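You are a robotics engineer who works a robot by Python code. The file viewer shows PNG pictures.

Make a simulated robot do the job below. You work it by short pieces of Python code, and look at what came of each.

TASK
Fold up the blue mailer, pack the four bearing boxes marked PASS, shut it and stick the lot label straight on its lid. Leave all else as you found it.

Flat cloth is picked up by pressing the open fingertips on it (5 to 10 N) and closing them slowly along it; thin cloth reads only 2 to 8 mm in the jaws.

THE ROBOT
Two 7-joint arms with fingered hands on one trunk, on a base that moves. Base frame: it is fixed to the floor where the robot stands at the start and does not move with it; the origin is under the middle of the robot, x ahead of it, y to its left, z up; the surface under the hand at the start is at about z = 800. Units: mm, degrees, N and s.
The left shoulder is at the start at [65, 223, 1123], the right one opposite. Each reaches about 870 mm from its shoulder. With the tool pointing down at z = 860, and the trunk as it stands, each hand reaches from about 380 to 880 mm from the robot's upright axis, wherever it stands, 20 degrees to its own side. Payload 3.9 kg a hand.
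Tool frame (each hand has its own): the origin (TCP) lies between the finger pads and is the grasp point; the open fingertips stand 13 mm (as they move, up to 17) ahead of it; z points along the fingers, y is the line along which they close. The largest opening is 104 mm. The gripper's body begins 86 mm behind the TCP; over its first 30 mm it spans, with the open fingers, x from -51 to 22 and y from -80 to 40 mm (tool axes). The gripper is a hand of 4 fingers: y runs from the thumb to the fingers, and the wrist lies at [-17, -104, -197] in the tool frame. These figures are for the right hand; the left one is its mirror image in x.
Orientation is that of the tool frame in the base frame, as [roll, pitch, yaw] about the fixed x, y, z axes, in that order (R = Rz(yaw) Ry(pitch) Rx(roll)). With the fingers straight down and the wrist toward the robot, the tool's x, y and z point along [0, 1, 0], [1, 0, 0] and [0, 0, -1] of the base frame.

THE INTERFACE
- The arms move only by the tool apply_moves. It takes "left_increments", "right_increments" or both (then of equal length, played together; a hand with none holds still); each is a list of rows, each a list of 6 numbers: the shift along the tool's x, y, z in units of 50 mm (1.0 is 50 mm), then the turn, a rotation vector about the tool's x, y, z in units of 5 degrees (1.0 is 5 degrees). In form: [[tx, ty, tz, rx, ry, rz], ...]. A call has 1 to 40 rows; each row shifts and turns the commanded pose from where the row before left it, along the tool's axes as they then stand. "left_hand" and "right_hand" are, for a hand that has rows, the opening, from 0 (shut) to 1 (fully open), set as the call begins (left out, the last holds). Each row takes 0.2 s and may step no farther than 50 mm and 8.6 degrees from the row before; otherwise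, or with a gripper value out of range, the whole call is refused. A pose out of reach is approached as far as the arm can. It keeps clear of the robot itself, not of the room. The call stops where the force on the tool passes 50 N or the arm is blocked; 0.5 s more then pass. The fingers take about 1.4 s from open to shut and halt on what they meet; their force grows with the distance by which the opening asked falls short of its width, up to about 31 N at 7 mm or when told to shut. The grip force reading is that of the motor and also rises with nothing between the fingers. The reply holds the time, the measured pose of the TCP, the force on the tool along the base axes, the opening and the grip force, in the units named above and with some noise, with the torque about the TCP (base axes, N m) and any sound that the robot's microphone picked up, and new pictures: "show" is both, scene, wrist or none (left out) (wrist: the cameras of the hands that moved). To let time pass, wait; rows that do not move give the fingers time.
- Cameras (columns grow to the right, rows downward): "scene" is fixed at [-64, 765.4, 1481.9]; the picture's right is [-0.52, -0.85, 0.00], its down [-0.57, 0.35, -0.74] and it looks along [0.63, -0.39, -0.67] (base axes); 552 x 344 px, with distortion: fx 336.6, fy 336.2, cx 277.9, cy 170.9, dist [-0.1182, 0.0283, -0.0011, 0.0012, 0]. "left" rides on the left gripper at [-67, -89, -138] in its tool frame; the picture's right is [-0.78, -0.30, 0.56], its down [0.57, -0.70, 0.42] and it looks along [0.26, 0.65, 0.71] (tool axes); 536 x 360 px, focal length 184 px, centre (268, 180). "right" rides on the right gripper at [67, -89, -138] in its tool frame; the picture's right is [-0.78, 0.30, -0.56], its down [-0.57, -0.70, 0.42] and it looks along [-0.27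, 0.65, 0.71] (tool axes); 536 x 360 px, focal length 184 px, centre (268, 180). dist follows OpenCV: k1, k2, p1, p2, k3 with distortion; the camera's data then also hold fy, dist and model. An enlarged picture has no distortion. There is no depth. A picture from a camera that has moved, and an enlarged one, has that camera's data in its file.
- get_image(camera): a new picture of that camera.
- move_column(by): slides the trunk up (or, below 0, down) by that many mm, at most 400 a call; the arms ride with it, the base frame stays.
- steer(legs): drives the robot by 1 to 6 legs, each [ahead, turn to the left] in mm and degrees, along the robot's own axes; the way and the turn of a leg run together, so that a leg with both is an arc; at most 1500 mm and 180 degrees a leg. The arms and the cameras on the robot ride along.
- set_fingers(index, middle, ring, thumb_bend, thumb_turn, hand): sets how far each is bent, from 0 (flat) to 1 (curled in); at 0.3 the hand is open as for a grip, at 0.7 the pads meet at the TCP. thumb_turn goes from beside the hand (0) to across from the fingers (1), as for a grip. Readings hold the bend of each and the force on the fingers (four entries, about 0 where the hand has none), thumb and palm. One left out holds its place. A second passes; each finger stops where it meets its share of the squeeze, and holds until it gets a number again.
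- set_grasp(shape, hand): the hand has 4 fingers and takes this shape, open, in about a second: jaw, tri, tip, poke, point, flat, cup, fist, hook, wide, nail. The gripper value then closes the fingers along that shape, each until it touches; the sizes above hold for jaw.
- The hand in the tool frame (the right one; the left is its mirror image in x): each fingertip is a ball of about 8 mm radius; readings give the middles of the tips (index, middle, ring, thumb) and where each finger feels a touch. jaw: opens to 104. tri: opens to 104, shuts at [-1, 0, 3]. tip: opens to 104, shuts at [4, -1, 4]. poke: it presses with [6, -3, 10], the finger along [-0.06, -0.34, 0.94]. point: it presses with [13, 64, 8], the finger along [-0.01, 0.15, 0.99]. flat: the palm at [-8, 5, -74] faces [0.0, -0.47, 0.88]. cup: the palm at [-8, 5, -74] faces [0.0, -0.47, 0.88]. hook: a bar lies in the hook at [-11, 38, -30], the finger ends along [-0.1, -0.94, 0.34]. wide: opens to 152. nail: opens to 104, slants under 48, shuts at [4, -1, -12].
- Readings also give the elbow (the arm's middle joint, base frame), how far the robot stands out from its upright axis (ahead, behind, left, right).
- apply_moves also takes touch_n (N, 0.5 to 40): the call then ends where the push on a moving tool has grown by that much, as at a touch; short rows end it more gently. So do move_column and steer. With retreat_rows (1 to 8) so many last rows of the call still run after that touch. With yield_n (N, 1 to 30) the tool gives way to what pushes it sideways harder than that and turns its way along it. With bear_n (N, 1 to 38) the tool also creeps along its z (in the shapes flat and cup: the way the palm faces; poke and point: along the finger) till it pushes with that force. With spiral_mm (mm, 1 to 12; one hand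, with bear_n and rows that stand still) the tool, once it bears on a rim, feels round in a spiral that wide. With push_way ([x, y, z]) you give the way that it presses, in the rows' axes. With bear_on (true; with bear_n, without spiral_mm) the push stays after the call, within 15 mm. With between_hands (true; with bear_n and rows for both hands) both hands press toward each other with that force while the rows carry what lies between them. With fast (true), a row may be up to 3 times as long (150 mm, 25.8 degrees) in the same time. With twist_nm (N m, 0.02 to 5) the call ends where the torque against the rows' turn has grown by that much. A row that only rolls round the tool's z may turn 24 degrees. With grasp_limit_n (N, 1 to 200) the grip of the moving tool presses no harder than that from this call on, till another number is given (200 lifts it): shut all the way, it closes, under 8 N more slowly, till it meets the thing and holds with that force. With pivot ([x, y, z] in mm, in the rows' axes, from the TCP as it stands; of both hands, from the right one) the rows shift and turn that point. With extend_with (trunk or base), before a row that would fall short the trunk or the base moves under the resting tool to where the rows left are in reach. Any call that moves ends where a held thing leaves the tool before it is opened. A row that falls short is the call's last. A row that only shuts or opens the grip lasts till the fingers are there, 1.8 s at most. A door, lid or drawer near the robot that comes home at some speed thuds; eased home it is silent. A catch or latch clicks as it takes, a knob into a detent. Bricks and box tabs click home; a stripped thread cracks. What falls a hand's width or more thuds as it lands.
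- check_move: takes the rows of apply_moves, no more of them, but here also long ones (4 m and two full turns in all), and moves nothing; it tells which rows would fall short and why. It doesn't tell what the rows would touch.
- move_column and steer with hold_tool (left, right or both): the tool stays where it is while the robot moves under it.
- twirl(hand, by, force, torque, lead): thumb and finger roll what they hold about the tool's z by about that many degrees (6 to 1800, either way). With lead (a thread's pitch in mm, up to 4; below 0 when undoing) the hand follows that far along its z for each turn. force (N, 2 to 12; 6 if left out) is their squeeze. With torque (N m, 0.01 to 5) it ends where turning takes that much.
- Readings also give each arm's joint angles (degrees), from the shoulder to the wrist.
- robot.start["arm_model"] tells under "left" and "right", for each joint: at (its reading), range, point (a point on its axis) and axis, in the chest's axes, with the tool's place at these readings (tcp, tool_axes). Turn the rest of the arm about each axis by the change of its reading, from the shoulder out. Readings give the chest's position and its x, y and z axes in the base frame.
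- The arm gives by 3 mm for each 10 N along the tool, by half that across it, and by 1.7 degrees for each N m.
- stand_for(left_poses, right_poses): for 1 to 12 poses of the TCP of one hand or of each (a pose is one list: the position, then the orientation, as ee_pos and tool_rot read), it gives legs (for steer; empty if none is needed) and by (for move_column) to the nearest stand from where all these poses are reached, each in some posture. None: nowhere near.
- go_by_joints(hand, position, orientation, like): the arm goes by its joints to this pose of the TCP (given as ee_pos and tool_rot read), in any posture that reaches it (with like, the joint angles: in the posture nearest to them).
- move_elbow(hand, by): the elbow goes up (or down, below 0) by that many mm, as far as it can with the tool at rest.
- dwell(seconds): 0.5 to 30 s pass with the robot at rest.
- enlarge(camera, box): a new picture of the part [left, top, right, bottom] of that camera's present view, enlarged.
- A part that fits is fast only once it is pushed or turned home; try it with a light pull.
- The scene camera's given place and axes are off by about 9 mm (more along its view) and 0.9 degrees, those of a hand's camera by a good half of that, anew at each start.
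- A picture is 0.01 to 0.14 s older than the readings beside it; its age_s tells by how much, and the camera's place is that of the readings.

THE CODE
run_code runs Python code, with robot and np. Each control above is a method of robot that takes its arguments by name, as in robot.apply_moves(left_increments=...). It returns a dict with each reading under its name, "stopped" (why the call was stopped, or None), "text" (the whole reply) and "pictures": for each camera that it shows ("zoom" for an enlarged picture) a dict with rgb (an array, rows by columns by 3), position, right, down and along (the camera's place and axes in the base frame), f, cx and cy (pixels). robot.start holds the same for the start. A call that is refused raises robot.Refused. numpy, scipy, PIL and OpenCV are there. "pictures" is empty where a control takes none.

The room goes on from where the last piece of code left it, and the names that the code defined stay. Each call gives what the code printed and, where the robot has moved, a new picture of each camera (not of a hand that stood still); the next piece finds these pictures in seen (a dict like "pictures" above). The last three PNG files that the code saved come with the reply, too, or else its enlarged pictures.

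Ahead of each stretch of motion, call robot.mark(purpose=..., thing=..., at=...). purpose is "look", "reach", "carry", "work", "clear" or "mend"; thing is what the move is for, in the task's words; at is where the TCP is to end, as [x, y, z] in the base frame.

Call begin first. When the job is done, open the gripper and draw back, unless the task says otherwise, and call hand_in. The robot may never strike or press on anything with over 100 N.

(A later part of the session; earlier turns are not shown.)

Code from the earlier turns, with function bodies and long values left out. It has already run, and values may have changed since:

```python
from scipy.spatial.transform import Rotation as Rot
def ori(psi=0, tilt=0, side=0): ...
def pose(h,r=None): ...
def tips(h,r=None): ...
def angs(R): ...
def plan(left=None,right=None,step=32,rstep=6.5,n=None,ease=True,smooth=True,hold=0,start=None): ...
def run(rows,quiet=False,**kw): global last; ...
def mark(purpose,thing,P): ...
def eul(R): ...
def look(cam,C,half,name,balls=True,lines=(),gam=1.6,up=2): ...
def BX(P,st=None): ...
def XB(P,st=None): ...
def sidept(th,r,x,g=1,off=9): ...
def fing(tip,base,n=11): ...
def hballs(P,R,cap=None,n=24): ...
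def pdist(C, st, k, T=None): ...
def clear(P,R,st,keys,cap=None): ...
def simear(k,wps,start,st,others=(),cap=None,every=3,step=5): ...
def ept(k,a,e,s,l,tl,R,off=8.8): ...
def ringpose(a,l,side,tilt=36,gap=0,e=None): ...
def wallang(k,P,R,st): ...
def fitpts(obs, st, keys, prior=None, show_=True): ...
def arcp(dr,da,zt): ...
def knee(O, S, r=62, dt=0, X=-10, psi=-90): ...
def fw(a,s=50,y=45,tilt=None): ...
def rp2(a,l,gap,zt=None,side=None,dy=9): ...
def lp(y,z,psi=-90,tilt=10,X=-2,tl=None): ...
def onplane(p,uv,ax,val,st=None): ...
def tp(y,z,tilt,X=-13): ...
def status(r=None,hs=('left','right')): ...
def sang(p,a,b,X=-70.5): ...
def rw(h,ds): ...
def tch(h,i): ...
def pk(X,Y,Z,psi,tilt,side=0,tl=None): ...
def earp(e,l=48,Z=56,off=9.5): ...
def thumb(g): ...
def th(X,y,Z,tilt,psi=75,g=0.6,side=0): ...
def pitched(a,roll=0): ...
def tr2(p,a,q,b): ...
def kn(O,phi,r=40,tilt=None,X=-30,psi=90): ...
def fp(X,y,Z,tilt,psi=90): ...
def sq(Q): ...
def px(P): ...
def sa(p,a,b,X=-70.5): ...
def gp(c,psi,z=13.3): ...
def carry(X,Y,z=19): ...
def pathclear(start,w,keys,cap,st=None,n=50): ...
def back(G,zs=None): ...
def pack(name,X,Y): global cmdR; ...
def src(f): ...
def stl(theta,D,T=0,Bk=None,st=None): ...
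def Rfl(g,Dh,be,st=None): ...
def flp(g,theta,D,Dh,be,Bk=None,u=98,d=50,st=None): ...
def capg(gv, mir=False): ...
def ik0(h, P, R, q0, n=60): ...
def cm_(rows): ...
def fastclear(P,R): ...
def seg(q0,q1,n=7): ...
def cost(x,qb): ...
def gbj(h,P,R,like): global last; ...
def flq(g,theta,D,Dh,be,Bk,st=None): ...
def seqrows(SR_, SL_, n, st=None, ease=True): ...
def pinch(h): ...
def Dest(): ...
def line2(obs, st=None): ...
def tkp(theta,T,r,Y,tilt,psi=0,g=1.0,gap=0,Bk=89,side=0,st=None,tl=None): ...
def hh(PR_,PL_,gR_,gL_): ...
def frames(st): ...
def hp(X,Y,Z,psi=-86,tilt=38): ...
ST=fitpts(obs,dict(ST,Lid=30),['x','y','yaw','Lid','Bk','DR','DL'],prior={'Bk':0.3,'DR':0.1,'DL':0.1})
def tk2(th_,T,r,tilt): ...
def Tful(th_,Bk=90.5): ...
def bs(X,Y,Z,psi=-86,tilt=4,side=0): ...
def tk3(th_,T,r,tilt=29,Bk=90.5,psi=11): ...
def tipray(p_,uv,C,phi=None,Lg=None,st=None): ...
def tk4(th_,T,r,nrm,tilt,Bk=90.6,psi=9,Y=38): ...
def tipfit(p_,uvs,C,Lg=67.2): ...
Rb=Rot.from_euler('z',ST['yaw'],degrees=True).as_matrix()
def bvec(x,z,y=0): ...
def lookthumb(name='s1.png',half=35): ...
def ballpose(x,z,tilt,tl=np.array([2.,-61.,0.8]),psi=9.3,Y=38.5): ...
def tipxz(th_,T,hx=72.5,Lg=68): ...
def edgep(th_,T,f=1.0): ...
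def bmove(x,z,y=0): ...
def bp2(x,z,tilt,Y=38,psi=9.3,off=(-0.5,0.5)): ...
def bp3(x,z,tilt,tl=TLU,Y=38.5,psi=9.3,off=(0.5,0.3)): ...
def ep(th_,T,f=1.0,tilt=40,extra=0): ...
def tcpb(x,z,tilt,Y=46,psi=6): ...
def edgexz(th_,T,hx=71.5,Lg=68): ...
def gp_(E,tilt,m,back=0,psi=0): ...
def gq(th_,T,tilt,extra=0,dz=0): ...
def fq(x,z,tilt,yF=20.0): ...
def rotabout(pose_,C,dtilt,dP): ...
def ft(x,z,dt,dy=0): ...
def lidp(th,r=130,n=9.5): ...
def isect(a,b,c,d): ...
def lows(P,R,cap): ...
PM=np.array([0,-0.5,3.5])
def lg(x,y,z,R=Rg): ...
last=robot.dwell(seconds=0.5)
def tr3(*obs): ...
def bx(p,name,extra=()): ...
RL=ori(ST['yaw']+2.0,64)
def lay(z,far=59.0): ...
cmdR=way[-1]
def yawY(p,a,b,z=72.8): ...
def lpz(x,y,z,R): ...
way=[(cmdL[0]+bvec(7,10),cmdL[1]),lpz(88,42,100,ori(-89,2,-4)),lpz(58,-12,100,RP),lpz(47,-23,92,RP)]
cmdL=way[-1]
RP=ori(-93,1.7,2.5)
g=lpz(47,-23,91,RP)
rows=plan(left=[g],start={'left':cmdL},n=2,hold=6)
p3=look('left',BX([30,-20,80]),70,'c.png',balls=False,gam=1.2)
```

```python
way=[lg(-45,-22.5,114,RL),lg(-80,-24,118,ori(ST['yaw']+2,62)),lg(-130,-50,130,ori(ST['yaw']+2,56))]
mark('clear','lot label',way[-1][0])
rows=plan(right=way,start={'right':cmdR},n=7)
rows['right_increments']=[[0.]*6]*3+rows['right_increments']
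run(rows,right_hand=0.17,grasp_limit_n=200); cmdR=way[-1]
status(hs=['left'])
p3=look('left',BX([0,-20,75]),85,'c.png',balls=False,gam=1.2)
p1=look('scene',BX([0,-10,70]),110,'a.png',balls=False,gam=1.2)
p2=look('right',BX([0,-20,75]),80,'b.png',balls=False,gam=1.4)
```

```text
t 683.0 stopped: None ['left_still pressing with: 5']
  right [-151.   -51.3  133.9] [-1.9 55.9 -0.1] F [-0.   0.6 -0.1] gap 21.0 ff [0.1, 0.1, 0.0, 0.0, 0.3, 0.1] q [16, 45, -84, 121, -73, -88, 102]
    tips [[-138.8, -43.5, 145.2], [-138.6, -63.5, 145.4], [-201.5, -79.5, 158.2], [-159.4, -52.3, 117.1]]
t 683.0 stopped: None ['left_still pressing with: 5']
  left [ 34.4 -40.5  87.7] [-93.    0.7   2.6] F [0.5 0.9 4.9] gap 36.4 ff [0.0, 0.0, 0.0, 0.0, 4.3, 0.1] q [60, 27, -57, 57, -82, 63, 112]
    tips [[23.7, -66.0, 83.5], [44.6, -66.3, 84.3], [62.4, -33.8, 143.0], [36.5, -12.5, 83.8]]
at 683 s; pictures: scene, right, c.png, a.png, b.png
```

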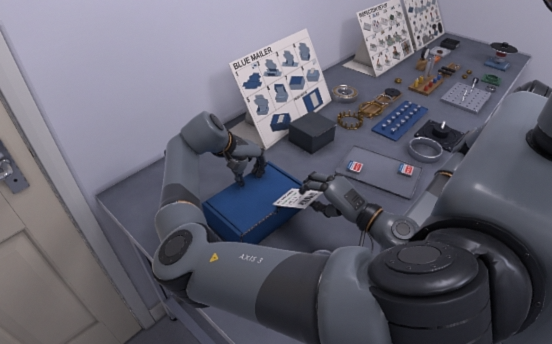

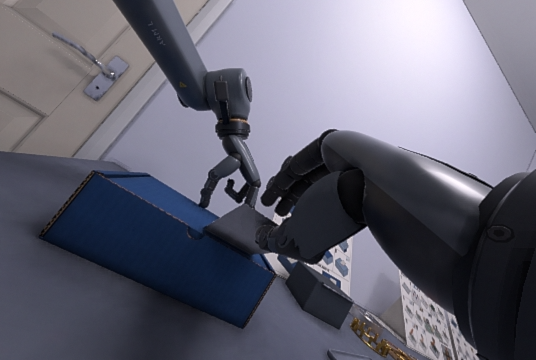

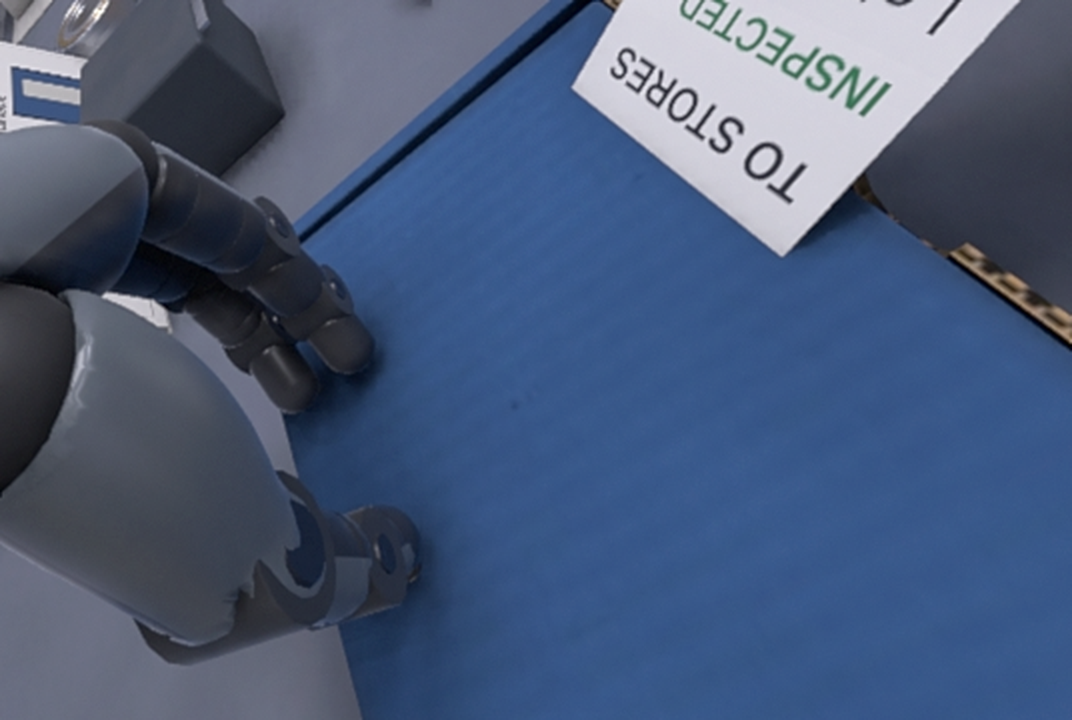

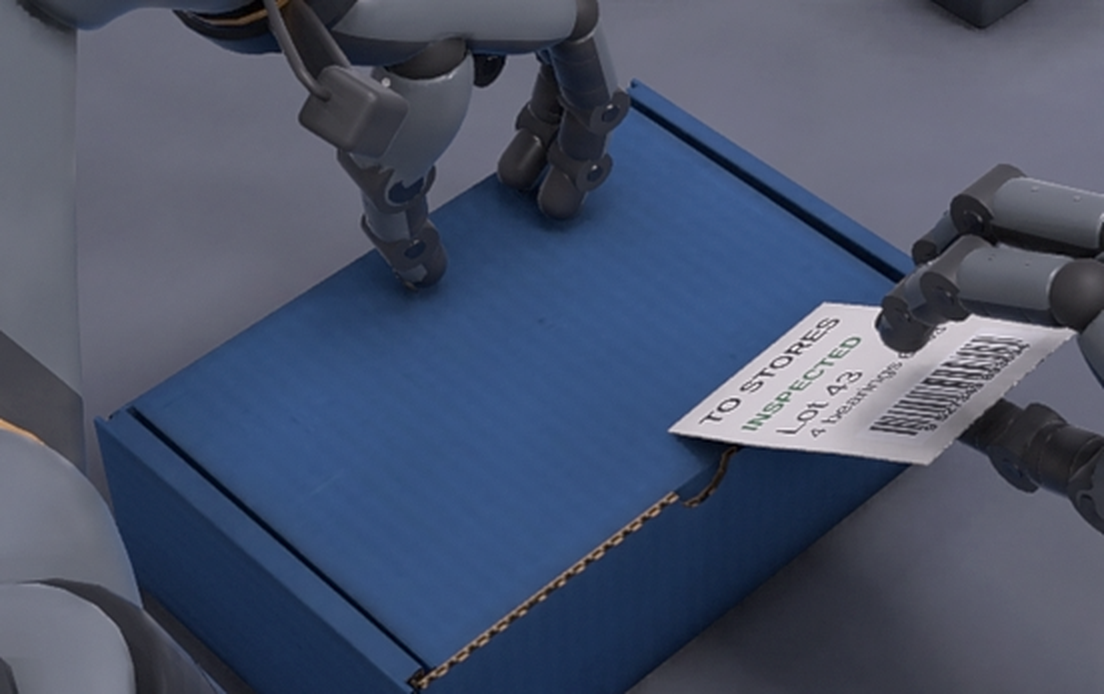

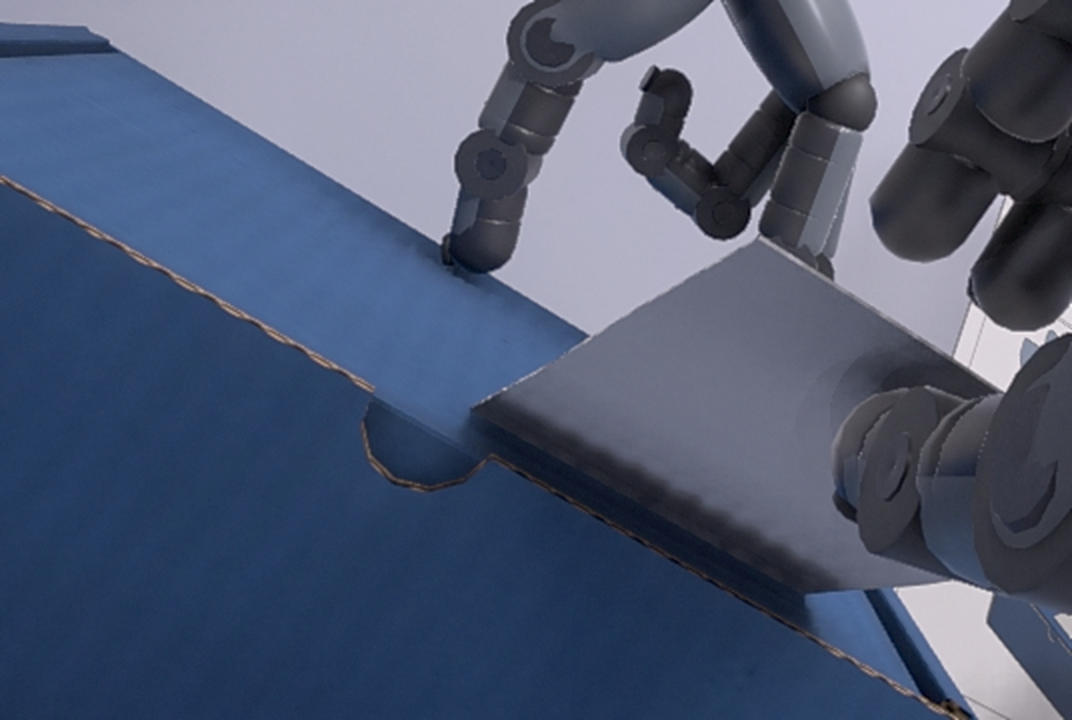

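```python
print('FL');FL=tr3((p1,(668,431)),(p3,(783,255)),(p2,(473,408)))
print('FR');FR=tr3((p1,(824,303)),(p3,(572,89)),(p2,(808,595)))
print('NL');NL=tr3((p1,(928,465)),(p2,(760,237)))
T_=XB(tips('right')[3]); print('thumb',np.round(T_,1)); u=(FL-NL)/np.linalg.norm(FL-NL); v=(FL-FR)/np.linalg.norm(FL-FR); n=np.cross(u,v)
print('u',np.round(u,3),'v',np.round(v,3),'thumb in label',np.round([(T_-NL)@u,(T_-NL)@v,(T_-NL)@n],1),np.linalg.norm(FL-NL))
print(last['text'])
yawY(p1,(632,82),(95,420),73.5)
pa=look('scene',tips('right')[3],45,'a.png',balls=False,gam=1.4)
pb_=look('left',tips('right')[3],50,'c.png',balls=False,gam=1.4)
pc=look('right',tips('right')[3],35,'b.png',balls=False,gam=1.6)
```

```text
FL
[-54.1  -9.8  72.6] [1.  0.7 0.4]
FR
[-48.  -85.5  72.8] [1.  0.6 0.5]
NL
[-151.8  -16.8  129.1] [0.6 0.6]
thumb [-142.3  -50.3  117.1]
u [ 0.864  0.062 -0.5  ] v [-0.08   0.997 -0.003] thumb in label [ 12.2 -34.1  -7.1] 113.10377337060217
time: 683.0
left_ee_pos: [534.1, 499.6, 891.1]
left_tool_rot: [179.3, -2.6, 15.1]
left_wrist_force: [0.2, 1.0, 4.9]
left_still pressing with: 5
left_torque: [0.12, 0.06, -0.01]
left_finger_gap: 36.4
left_grip_force: 0.1
left_shape: tri
left_bend: [0.56, 0.57, 0.95, 0.56, 1.0]
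left_finger forces: [0.0, 0.0, 0.0, 0.0, 4.3, 0.1]
left_fingertips: [[-9.5, 26.0, 4.1], [11.4, 25.2, 4.2], [30.1, -7.5, -54.1], [0.4, -28.1, 3.5]]
left_touch: [-, -, -, [-3.8, -31.1, 13.2]]
left_joint angles: [59.6, 27.2, -56.6, 57.1, -82.5, 63.3, 112.4]
left_elbow: [199.0, 735.9, 1106.9]
right_ee_pos: [361.3, 431.6, 937.3]
right_tool_rot: [124.1, 0.1, 106.2]
right_wrist_force: [-0.2, 0.6, -0.1]
right_torque: [0.0, -0.01, 0.01]
right_finger_gap: 21.0
right_grip_force: 0.1
right_shape: tri
right_bend: [0.64, 0.63, 0.95, 0.61, 1.0]
right_finger forces: [0.1, 0.1, 0.0, 0.0, 0.3, 0.1]
right_fingertips: [[8.2, 16.1, 3.5], [-11.8, 16.7, 4.1], [-29.9, -7.7, -54.6], [-1.2, -18.6, 2.5]]
right_touch: [-, -, -, [-0.3, -10.5, 2.0]]
right_joint angles: [15.9, 45.2, -83.6, 121.3, -73.2, -88.2, 102.4]
right_elbow: [227.3, 20.8, 1001.4]
right joints allow a turn about the tool's z of: [120.0, -100.0]
trunk travel left (down, up): [-666.0, 274.0]
robot x, y, heading: [-40.2, 358.4, 18.1]
stands out: [683.0, 240.0, 361.0, 466.0]
chest position: [-42.6, 357.5, 1213.1]
chest axes: [[0.95, 0.3124, 0.0002], [-0.3124, 0.95, -0.0001], [-0.0003, 0.0, 1.0]]
[  76.5 -114.9   73.5] [ 70.8 117.4  73.5] len 232.4 yaw 1.4
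at 683 s; pictures: a.png, c.png, b.png
```

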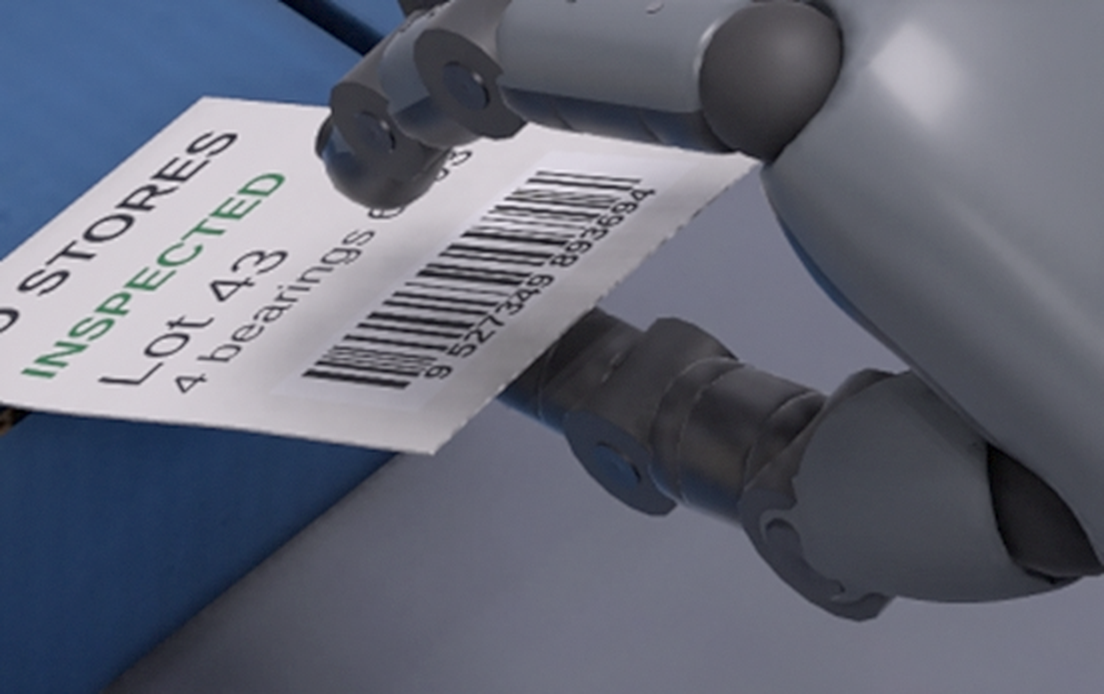

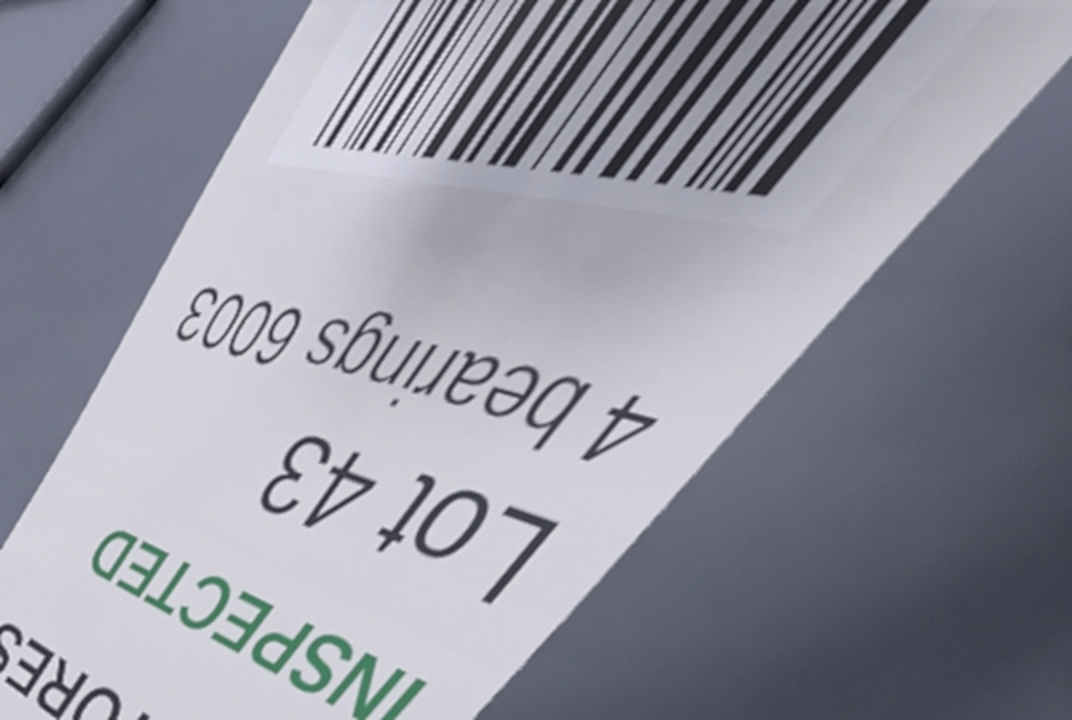

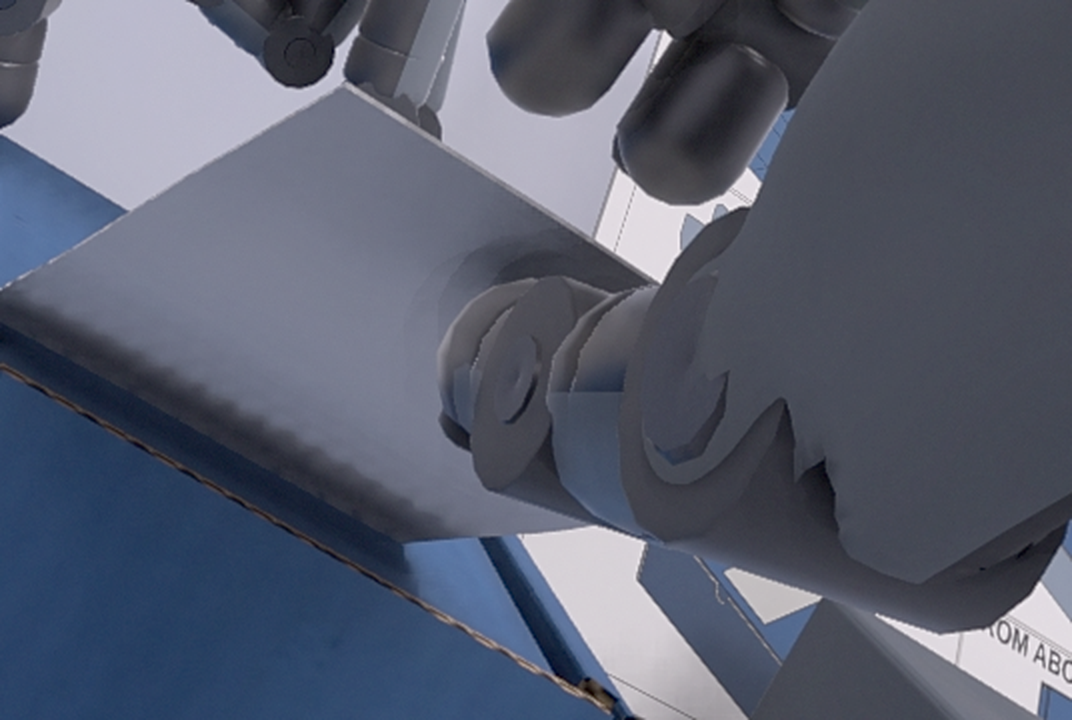

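```python
RP=ori(-93,0,1)
gL=lpz(66,-18,116,RP)
mark('mend','lot label',cmdR[0])
rows=plan(left=[lpz(50,-23,98,RP),gL],n=6,hold=3)
rows['right_increments']=[[0.]*6]*len(rows['left_increments'])
run(rows,right_hand=0.0); cmdL=gL
print(last['right_fingertips'],last['right_touch'],last['right_grip_force'])
print([np.round(XB(t),1).tolist() for t in tips('left')])
p3=look('left',BX([-70,-40,95]),85,'c.png',balls=False,gam=1.2)
p1=look('scene',BX([-90,-40,95]),90,'a.png',balls=False,gam=1.2)
p2=look('right',BX([-100,-45,100]),60,'b.png',balls=False,gam=1.4)
```

```text
t 685.2 stopped: None []
  left [ 50.5 -34.  116.1] [-93.2   0.2   0.6] F [-0.4 -0.3  0. ] gap 36.0 ff [0.0, 0.1, 0.0, 0.0, 0.0, 0.1] q [64, 26, -56, 52, -80, 68, 112]
    tips [[39.6, -59.4, 112.0], [60.5, -59.8, 112.1], [80.5, -28.0, 170.5], [52.2, -7.5, 113.4]]
  right [-148.3  -51.7  132.8] [-1.9 56.  -0.1] F [-0.  -0.1 -0.2] gap 0.0 ff [15.6, 13.3, 0.1, 0.1, 28.2, 0.1] q [16, 45, -84, 121, -73, -88, 102]
    tips [[-142.1, -44.8, 134.2], [-144.0, -62.5, 134.3], [-203.8, -80.0, 161.3], [-149.4, -51.3, 126.2]]
[[7.1, 4.6, 4.2], [-10.7, 3.9, 3.1], [-30.2, -6.9, -61.1], [0.3, -6.0, 2.8]] [[8.2, 1.3, 2.7], [-10.9, -1.2, 2.3], None, [-0.8, -0.8, 2.5]] 31.1
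[[56.7, -42.9, 112.0], [77.6, -41.7, 112.1], [95.1, -8.5, 170.5], [65.4, 9.8, 113.4]]
at 685 s; pictures: scene, right, left, c.png, a.png, b.png
```

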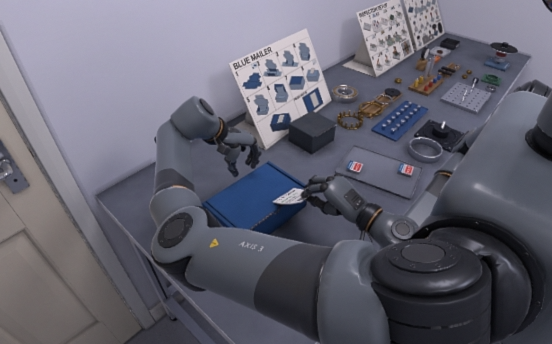

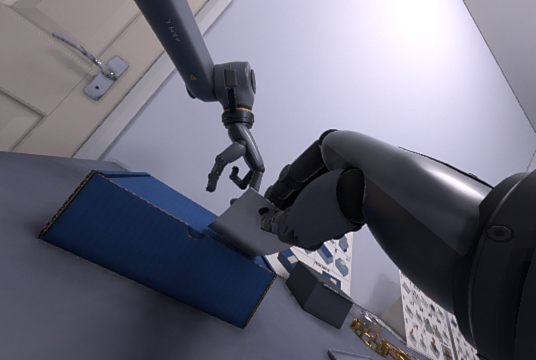

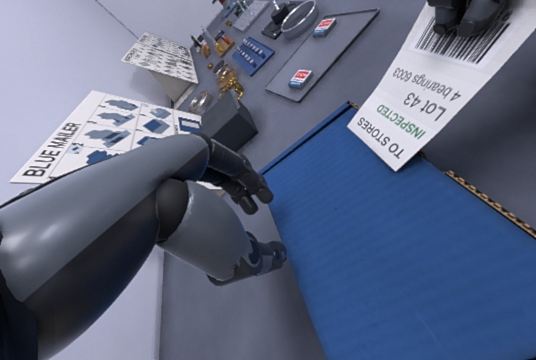

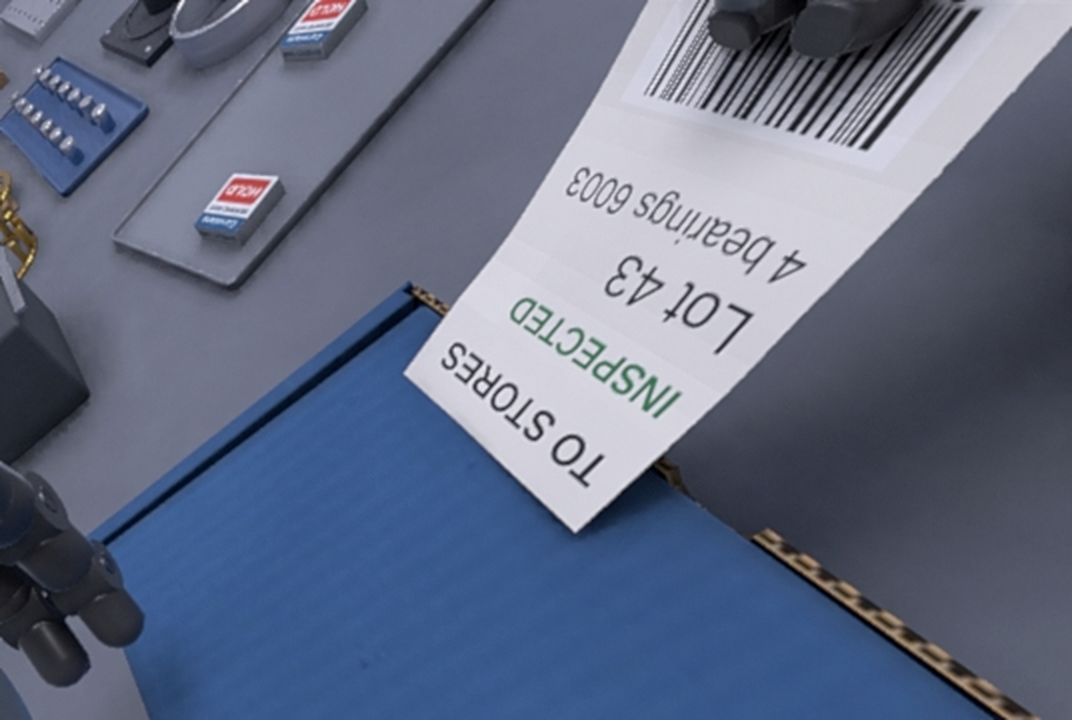

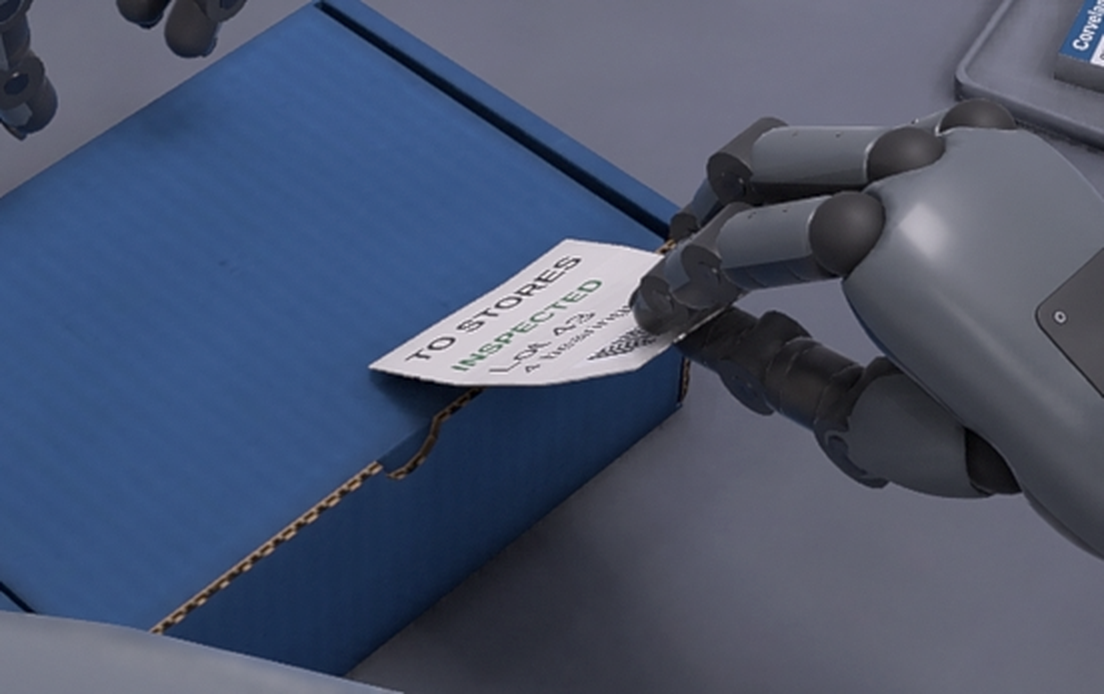

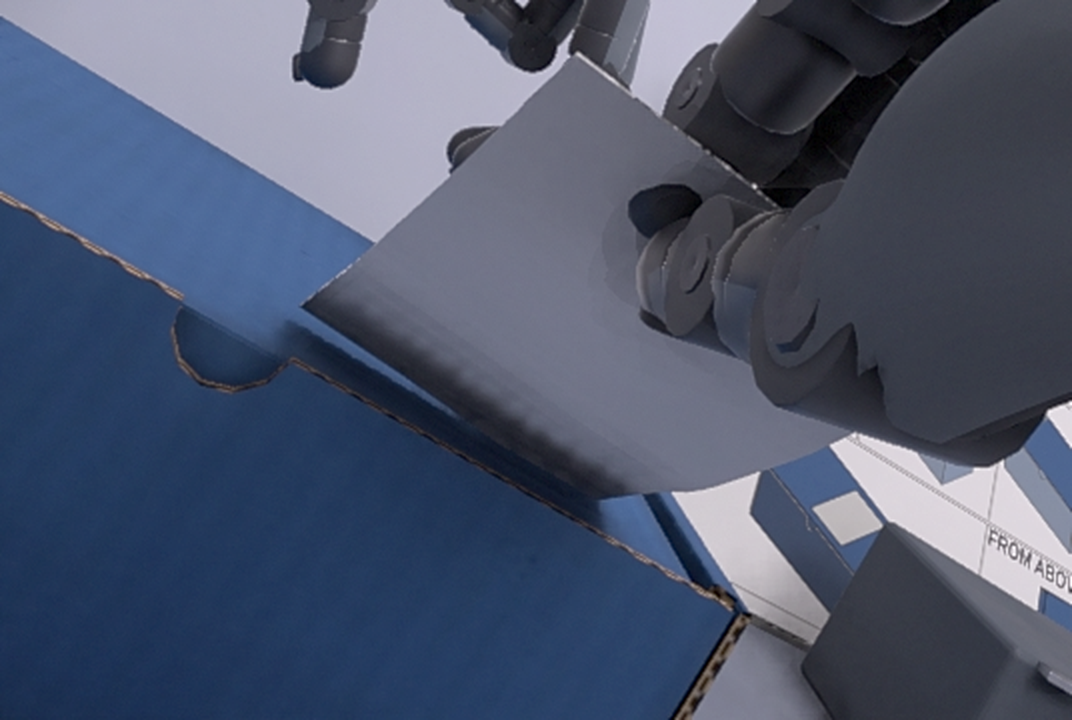

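```python
RL=ori(ST['yaw']+0.5,64)
way=[lg(-122,-48,150,ori(ST['yaw']+1.5,60)),lg(-80,-35,160,RL),lg(-19,-22,152,RL)]
mark('mend','lot label',way[-1][0])
rows=plan(right=way,start={'right':cmdR},step=24,hold=1)
print(hh(way[-1],pose('left'),0,0.35),len(rows['right_increments']),cm_(rows))
run(rows,grasp_limit_n=10); cmdR=way[-1]
print([np.round(XB(t),1).tolist() for t in tips('right')])
p3=look('left',BX([25,-20,105]),85,'c.png',balls=False,gam=1.2)
p1=look('scene',BX([10,-20,105]),90,'a.png',balls=False,gam=1.2)
p2=look('right',BX([10,-20,110]),75,'b.png',balls=False,gam=1.4)
```

```text
(53, 'm0', 'ik2') 8 every row is in reach
t 687.2 stopped: None []
  right [-37.5 -33.2 153.2] [-3.7 63.9 -0.2] F [ 0.5 -0.2 -0.1] gap 0.0 ff [5.2, 4.0, 0.1, 0.1, 9.6, 0.1] q [26, 38, -76, 106, -69, -83, 106]
    tips [[-31.3, -26.5, 155.4], [-33.7, -44.2, 155.3], [-99.6, -59.1, 176.4], [-38.2, -33.6, 145.8]]
[[-16.4, -15.3, 155.4], [-17.5, -33.1, 155.3], [-82.1, -52.7, 176.4], [-22.8, -22.9, 145.8]]
at 687 s; pictures: scene, right, c.png, a.png, b.png
```

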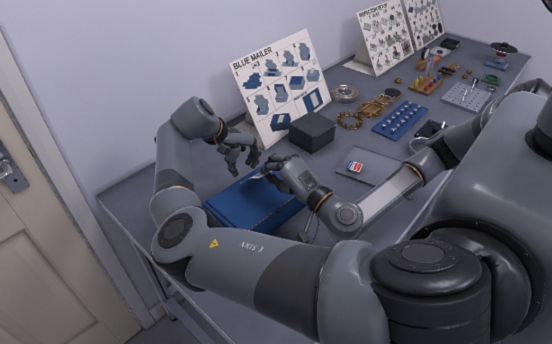

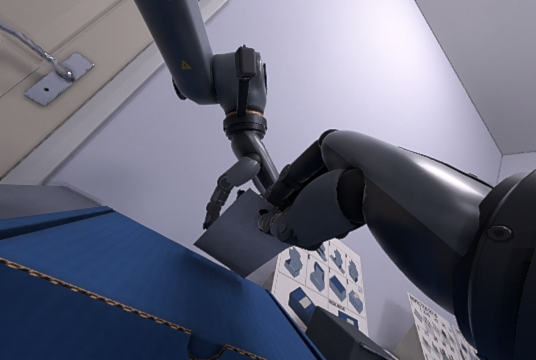

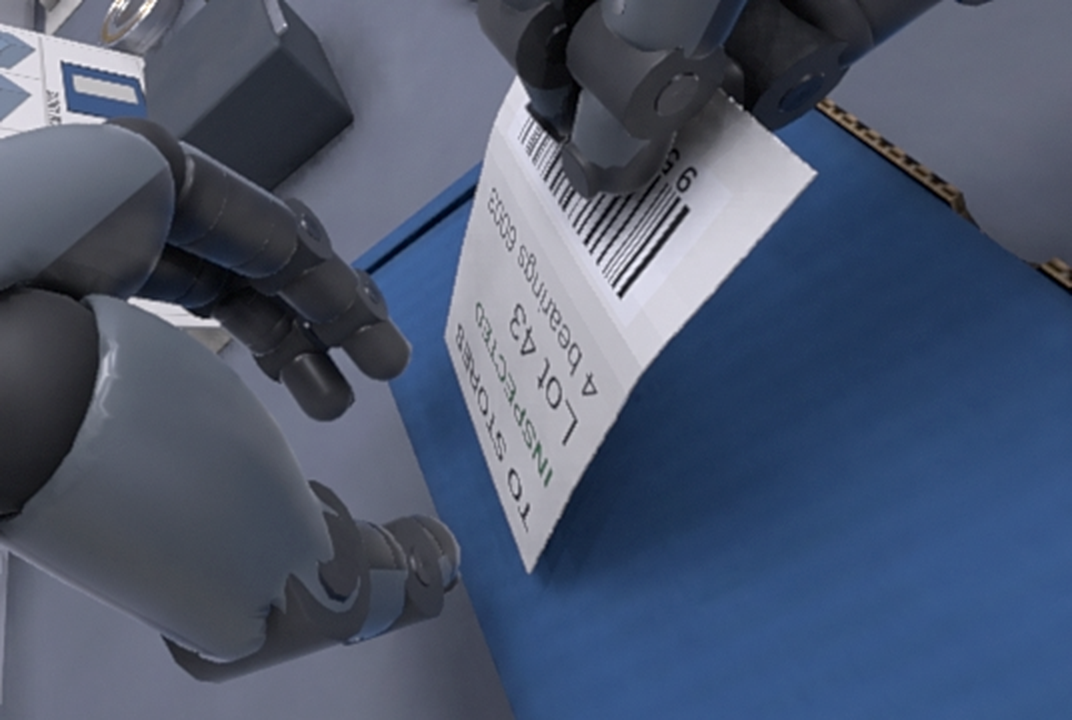

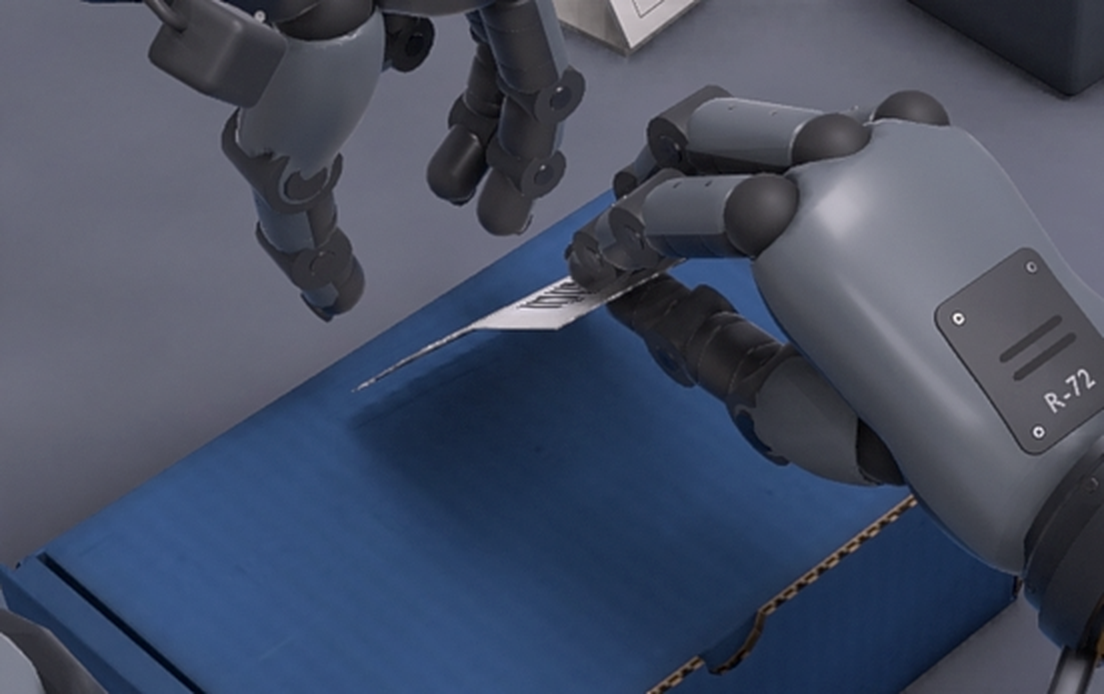

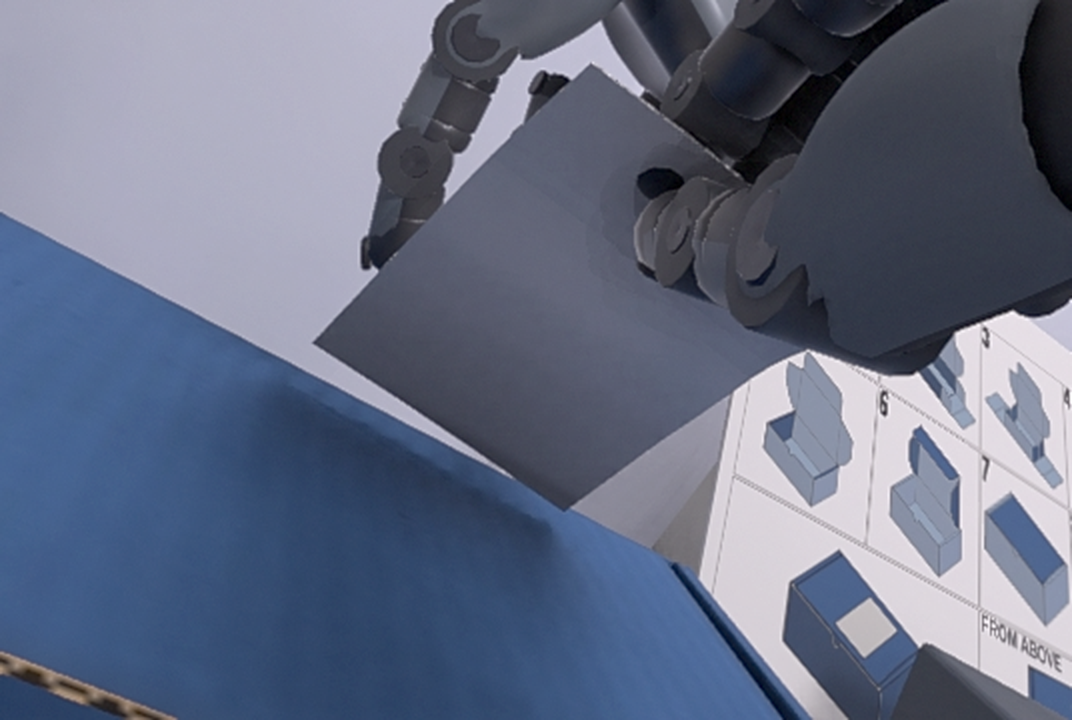

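```python
print('FL');FL=tr3((p1,(353,390)),(p3,(529,573)),(p2,(314,343)));FL=tr3((p3,(529,573)),(p2,(314,343)))
print('FR');FR=tr3((p3,(444,335)),(p2,(566,510)))
print('NL');NL=tr3((p1,(556,329)),(p3,(817,173)),(p2,(591,64)));NL=tr3((p3,(817,173)),(p2,(591,64)))
print('JL');JL=tr3((p1,(472,328)),(p3,(640,378)))
v=(FL-FR)/np.linalg.norm(FL-FR); print('yaw',np.degrees(np.arctan2(-v[0],v[1])),'roll',np.degrees(np.arcsin(v[2])),np.linalg.norm(FL-FR), 'perp check',(FL-NL)@v)
yawY(p3,(392,390),(516,718))
```

```text
FL
[54.3 15.  83.1] [1.8 1.3 0.8]
[55.5 15.  83.6] [0.1 0.1]
FR
[ 52.1 -61.5  78. ] [0.2 0.2]
NL
[-29.5  12.5 159.9] [1.6 1.3 0.9]
[-28.3  12.3 161.2] [0.1 0.1]
JL
[  5.4  10.6 133.5] [0.1 0.1]
yaw -2.5710067241958425 roll 4.172773024904216 76.78679682238796 perp check 0.7990255819125439
[ 78.1 -58.8  72.8] [76.8 39.1 72.8] len 97.8 yaw 0.81
at 687 s; pictures: none, as the robot has not moved
```

```python
vs=np.array([-np.sin(np.radians(1.3)),np.cos(np.radians(1.3)),0]); ax=np.cross(v,vs); Q=Rb@Rot.from_rotvec(ax/np.linalg.norm(ax)*np.arcsin(np.linalg.norm(ax))).as_matrix()@Rb.T
RL2=Q@RL; print(angs(RL2))
def lay2(z): return 61.2-19.9-np.sqrt(75.6**2-(z-15.5-72.8)**2)
way=[lg(-12.5+0.9,-21.3+1.5,147+1.4,RL2)]+[lg(min(lay2(z),-12.5)+0.9,-21.3-(142-z)*0.015+1.5,z+1.4,RL2) for z in(142,135,128,121,115,109.5)]
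mark('mend','lot label',way[-1][0])
rows=plan(right=way,start={'right':cmdR},n=13,hold=1)
print(cm_(rows))
run(rows); cmdR=way[-1]
print([np.round(XB(t),1).tolist() for t in tips('right')])
p3=look('left',BX([25,-20,85]),85,'c.png',balls=False,gam=1.2)
p1=look('scene',BX([10,-20,80]),90,'a.png',balls=False,gam=1.2)
p2=look('right',BX([10,-20,85]),75,'b.png',balls=False,gam=1.4)
```

```text
[ 0.2 63.9 -4.2]
every row is in reach
t 690.1 stopped: None []
  right [-48.5 -28.1 112.1] [ 0.2 63.7 -4. ] F [-0.4  0.6  0.4] gap 0.0 ff [5.3, 3.7, 0.0, 0.0, 9.6, 0.1] q [26, 39, -80, 102, -72, -80, 110]
    tips [[-42.8, -20.8, 113.8], [-44.0, -38.6, 114.9], [-108.6, -56.4, 137.5], [-49.3, -29.0, 104.8]]
[[-28.3, -10.4, 113.8], [-28.2, -28.2, 114.9], [-91.4, -50.8, 137.5], [-34.2, -19.0, 104.8]]
at 690 s; pictures: scene, right, c.png, a.png, b.png
```

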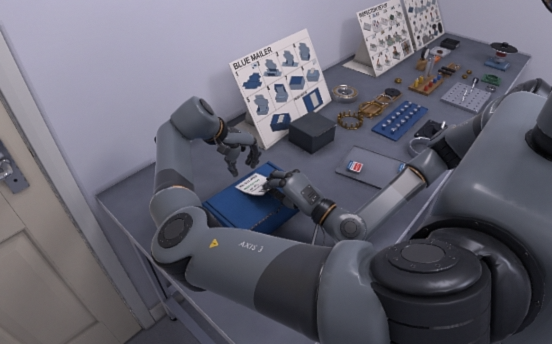

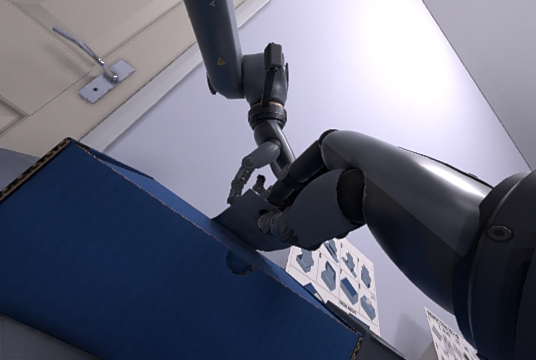

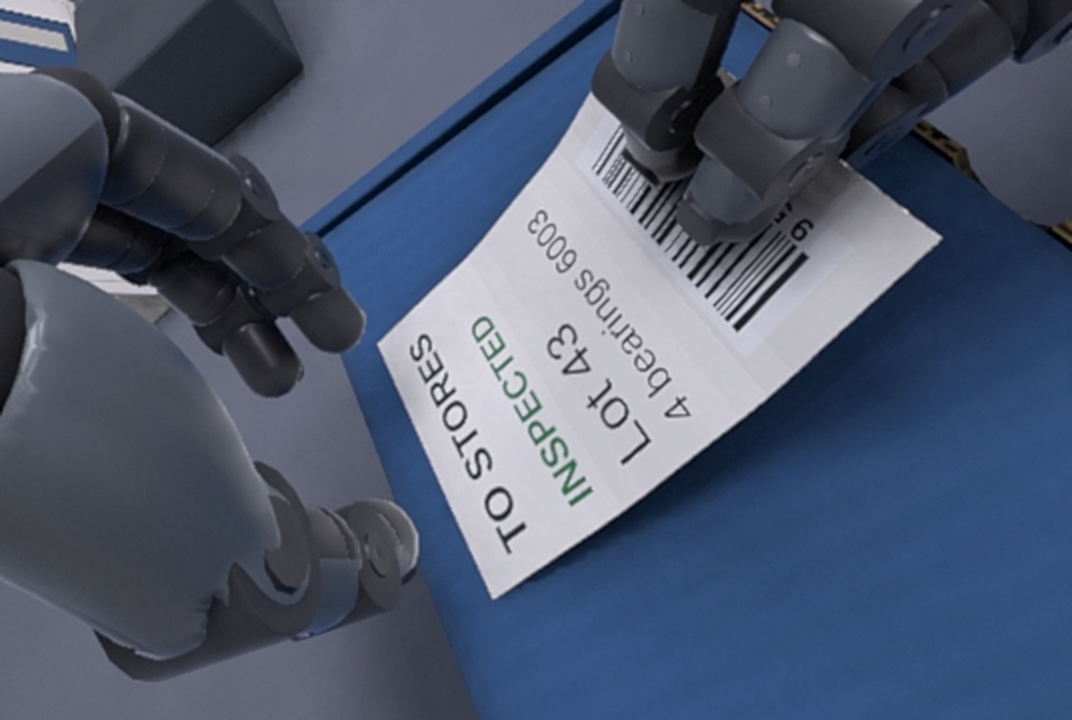

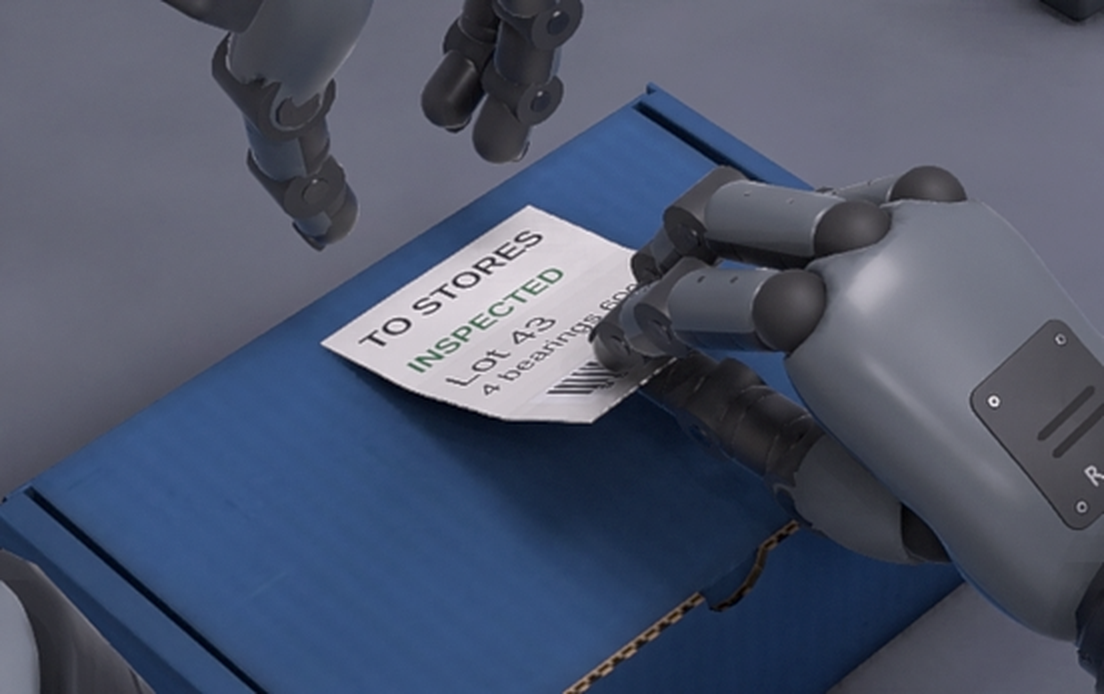

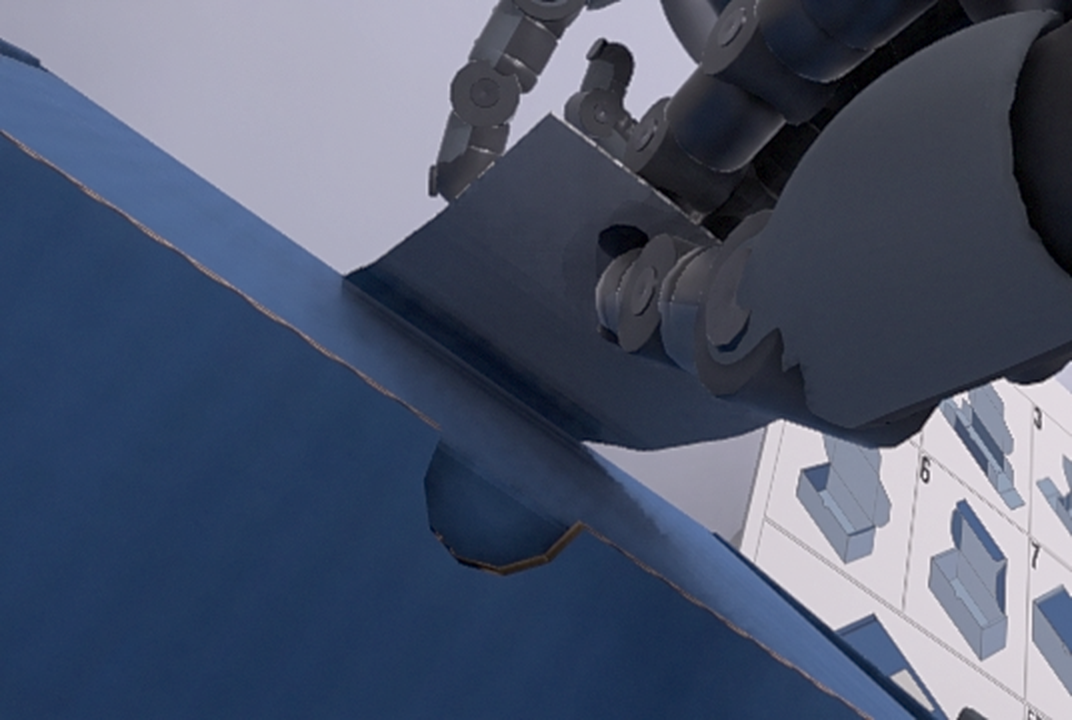

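```python
yawY(p1,(529,205),(321,343)); yawY(p1,(640,97),(25,485),73.5)
yawY(p3,(377,343),(494,600)); yawY(p3,(342,360),(479,718))
tr3((p1,(591,423)),(p3,(942,238)),(p2,(551,113)))
```

```text
[ 62.2 -56.7  72.8] [58.9 19.6 72.8] len 76.3 yaw 2.52
[  74.7 -110.2   73.5] [ 69.4 106.4  73.5] len 216.7 yaw 1.41
[ 65.8 -58.3  72.8] [62.9 19.1 72.8] len 77.4 yaw 2.16
[ 78.6 -60.3  72.8] [76.7 38.6 72.8] len 99.0 yaw 1.09
[-43.7  15.1 116.9] [1.3 1.2 1. ]
at 690 s; pictures: none, as the robot has not moved
```

```python
RL3=Rot.from_euler('z',-1.0,degrees=True).as_matrix()@RL2
gR=(cmdR[0]+cmdR[1]@PM+bvec(-2.0,-0.5,-0.5)-RL3@PM,RL3)
RP=ori(-93,-0.5,1.0)
gL=lpz(43,-21,94,RP)
mark('work','lot label',gL[0])
rL=plan(left=[lpz(50,-20,104,RP),gL],n=4)['left_increments']
rR=plan(right=[gR],start={'right':cmdR},n=2)['right_increments']+[[0.]*6]*2
run({'left_increments':rL,'right_increments':rR}); cmdR=gR
print([np.round(XB(t),1).tolist() for t in tips('left')])
run({'left_increments':[[0.]*6]*10},bear_n=8,bear_on=True)
print([np.round(XB(t),1).tolist() for t in tips('left')],last['left_touch']); status(hs=['right'])
p3=look('left',BX([25,-20,80]),85,'c.png',balls=False,gam=1.2)
p1=look('scene',BX([10,-20,80]),90,'a.png',balls=False,gam=1.2)
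p2=look('right',BX([10,-20,85]),75,'b.png',balls=False,gam=1.4)
```

```text
t 691.4 stopped: None []
  left [ 26.5 -37.1  97.7] [-92.5  -0.    0.9] F [-0.1  0.4  0.6] gap 36.0 ff [0.0, 0.1, 0.0, 0.1, 0.0, 0.0] q [60, 29, -57, 60, -82, 65, 116]
    tips [[15.9, -62.6, 93.4], [36.8, -62.7, 93.6], [56.0, -30.9, 152.2], [27.8, -10.6, 95.1]]
  right [-48.8 -29.  111.3] [-0.6 63.8 -4.3] F [-0.5  0.1  0.2] gap 0.0 ff [5.2, 3.7, 0.0, 0.1, 9.6, 0.0] q [26, 38, -80, 101, -72, -81, 109]
    tips [[-42.9, -21.8, 113.0], [-44.4, -39.6, 114.2], [-109.3, -56.4, 136.7], [-49.5, -30.0, 104.0]]
[[33.3, -47.8, 93.4], [54.2, -46.4, 93.6], [71.0, -13.2, 152.2], [41.3, 5.0, 95.1]]
t 693.5 stopped: None ['left_still pressing with: 8']
  left [ 26.6 -36.9  86.6] [-92.5  -0.    0.8] F [-1.2  0.6  7.9] gap 37.0 ff [2.3, 0.1, 0.0, 0.1, 5.4, 0.1] q [60, 28, -57, 58, -82, 64, 114]
    tips [[16.1, -62.5, 82.3], [37.0, -62.6, 82.5], [56.3, -30.7, 141.1], [28.0, -10.4, 84.0]]
[[33.4, -47.6, 82.3], [54.3, -46.2, 82.5], [71.2, -13.0, 141.1], [41.5, 5.1, 84.0]] [[-14.3, 26.2, 12.1], None, None, [-3.9, -30.6, 13.0]]
t 693.5 stopped: None ['left_still pressing with: 8']
  right [-48.8 -28.9 111.3] [-0.6 63.8 -4.3] F [ 1.9  0.2 -0.8] gap 0.0 ff [5.0, 3.5, 0.1, 0.0, 8.9, 0.0] q [26, 38, -80, 101, -72, -81, 109]
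    tips [[-42.9, -21.7, 113.0], [-44.4, -39.5, 114.2], [-109.3, -56.3, 136.7], [-49.5, -29.9, 104.0]]
at 694 s; pictures: scene, left, c.png, a.png, b.png
```

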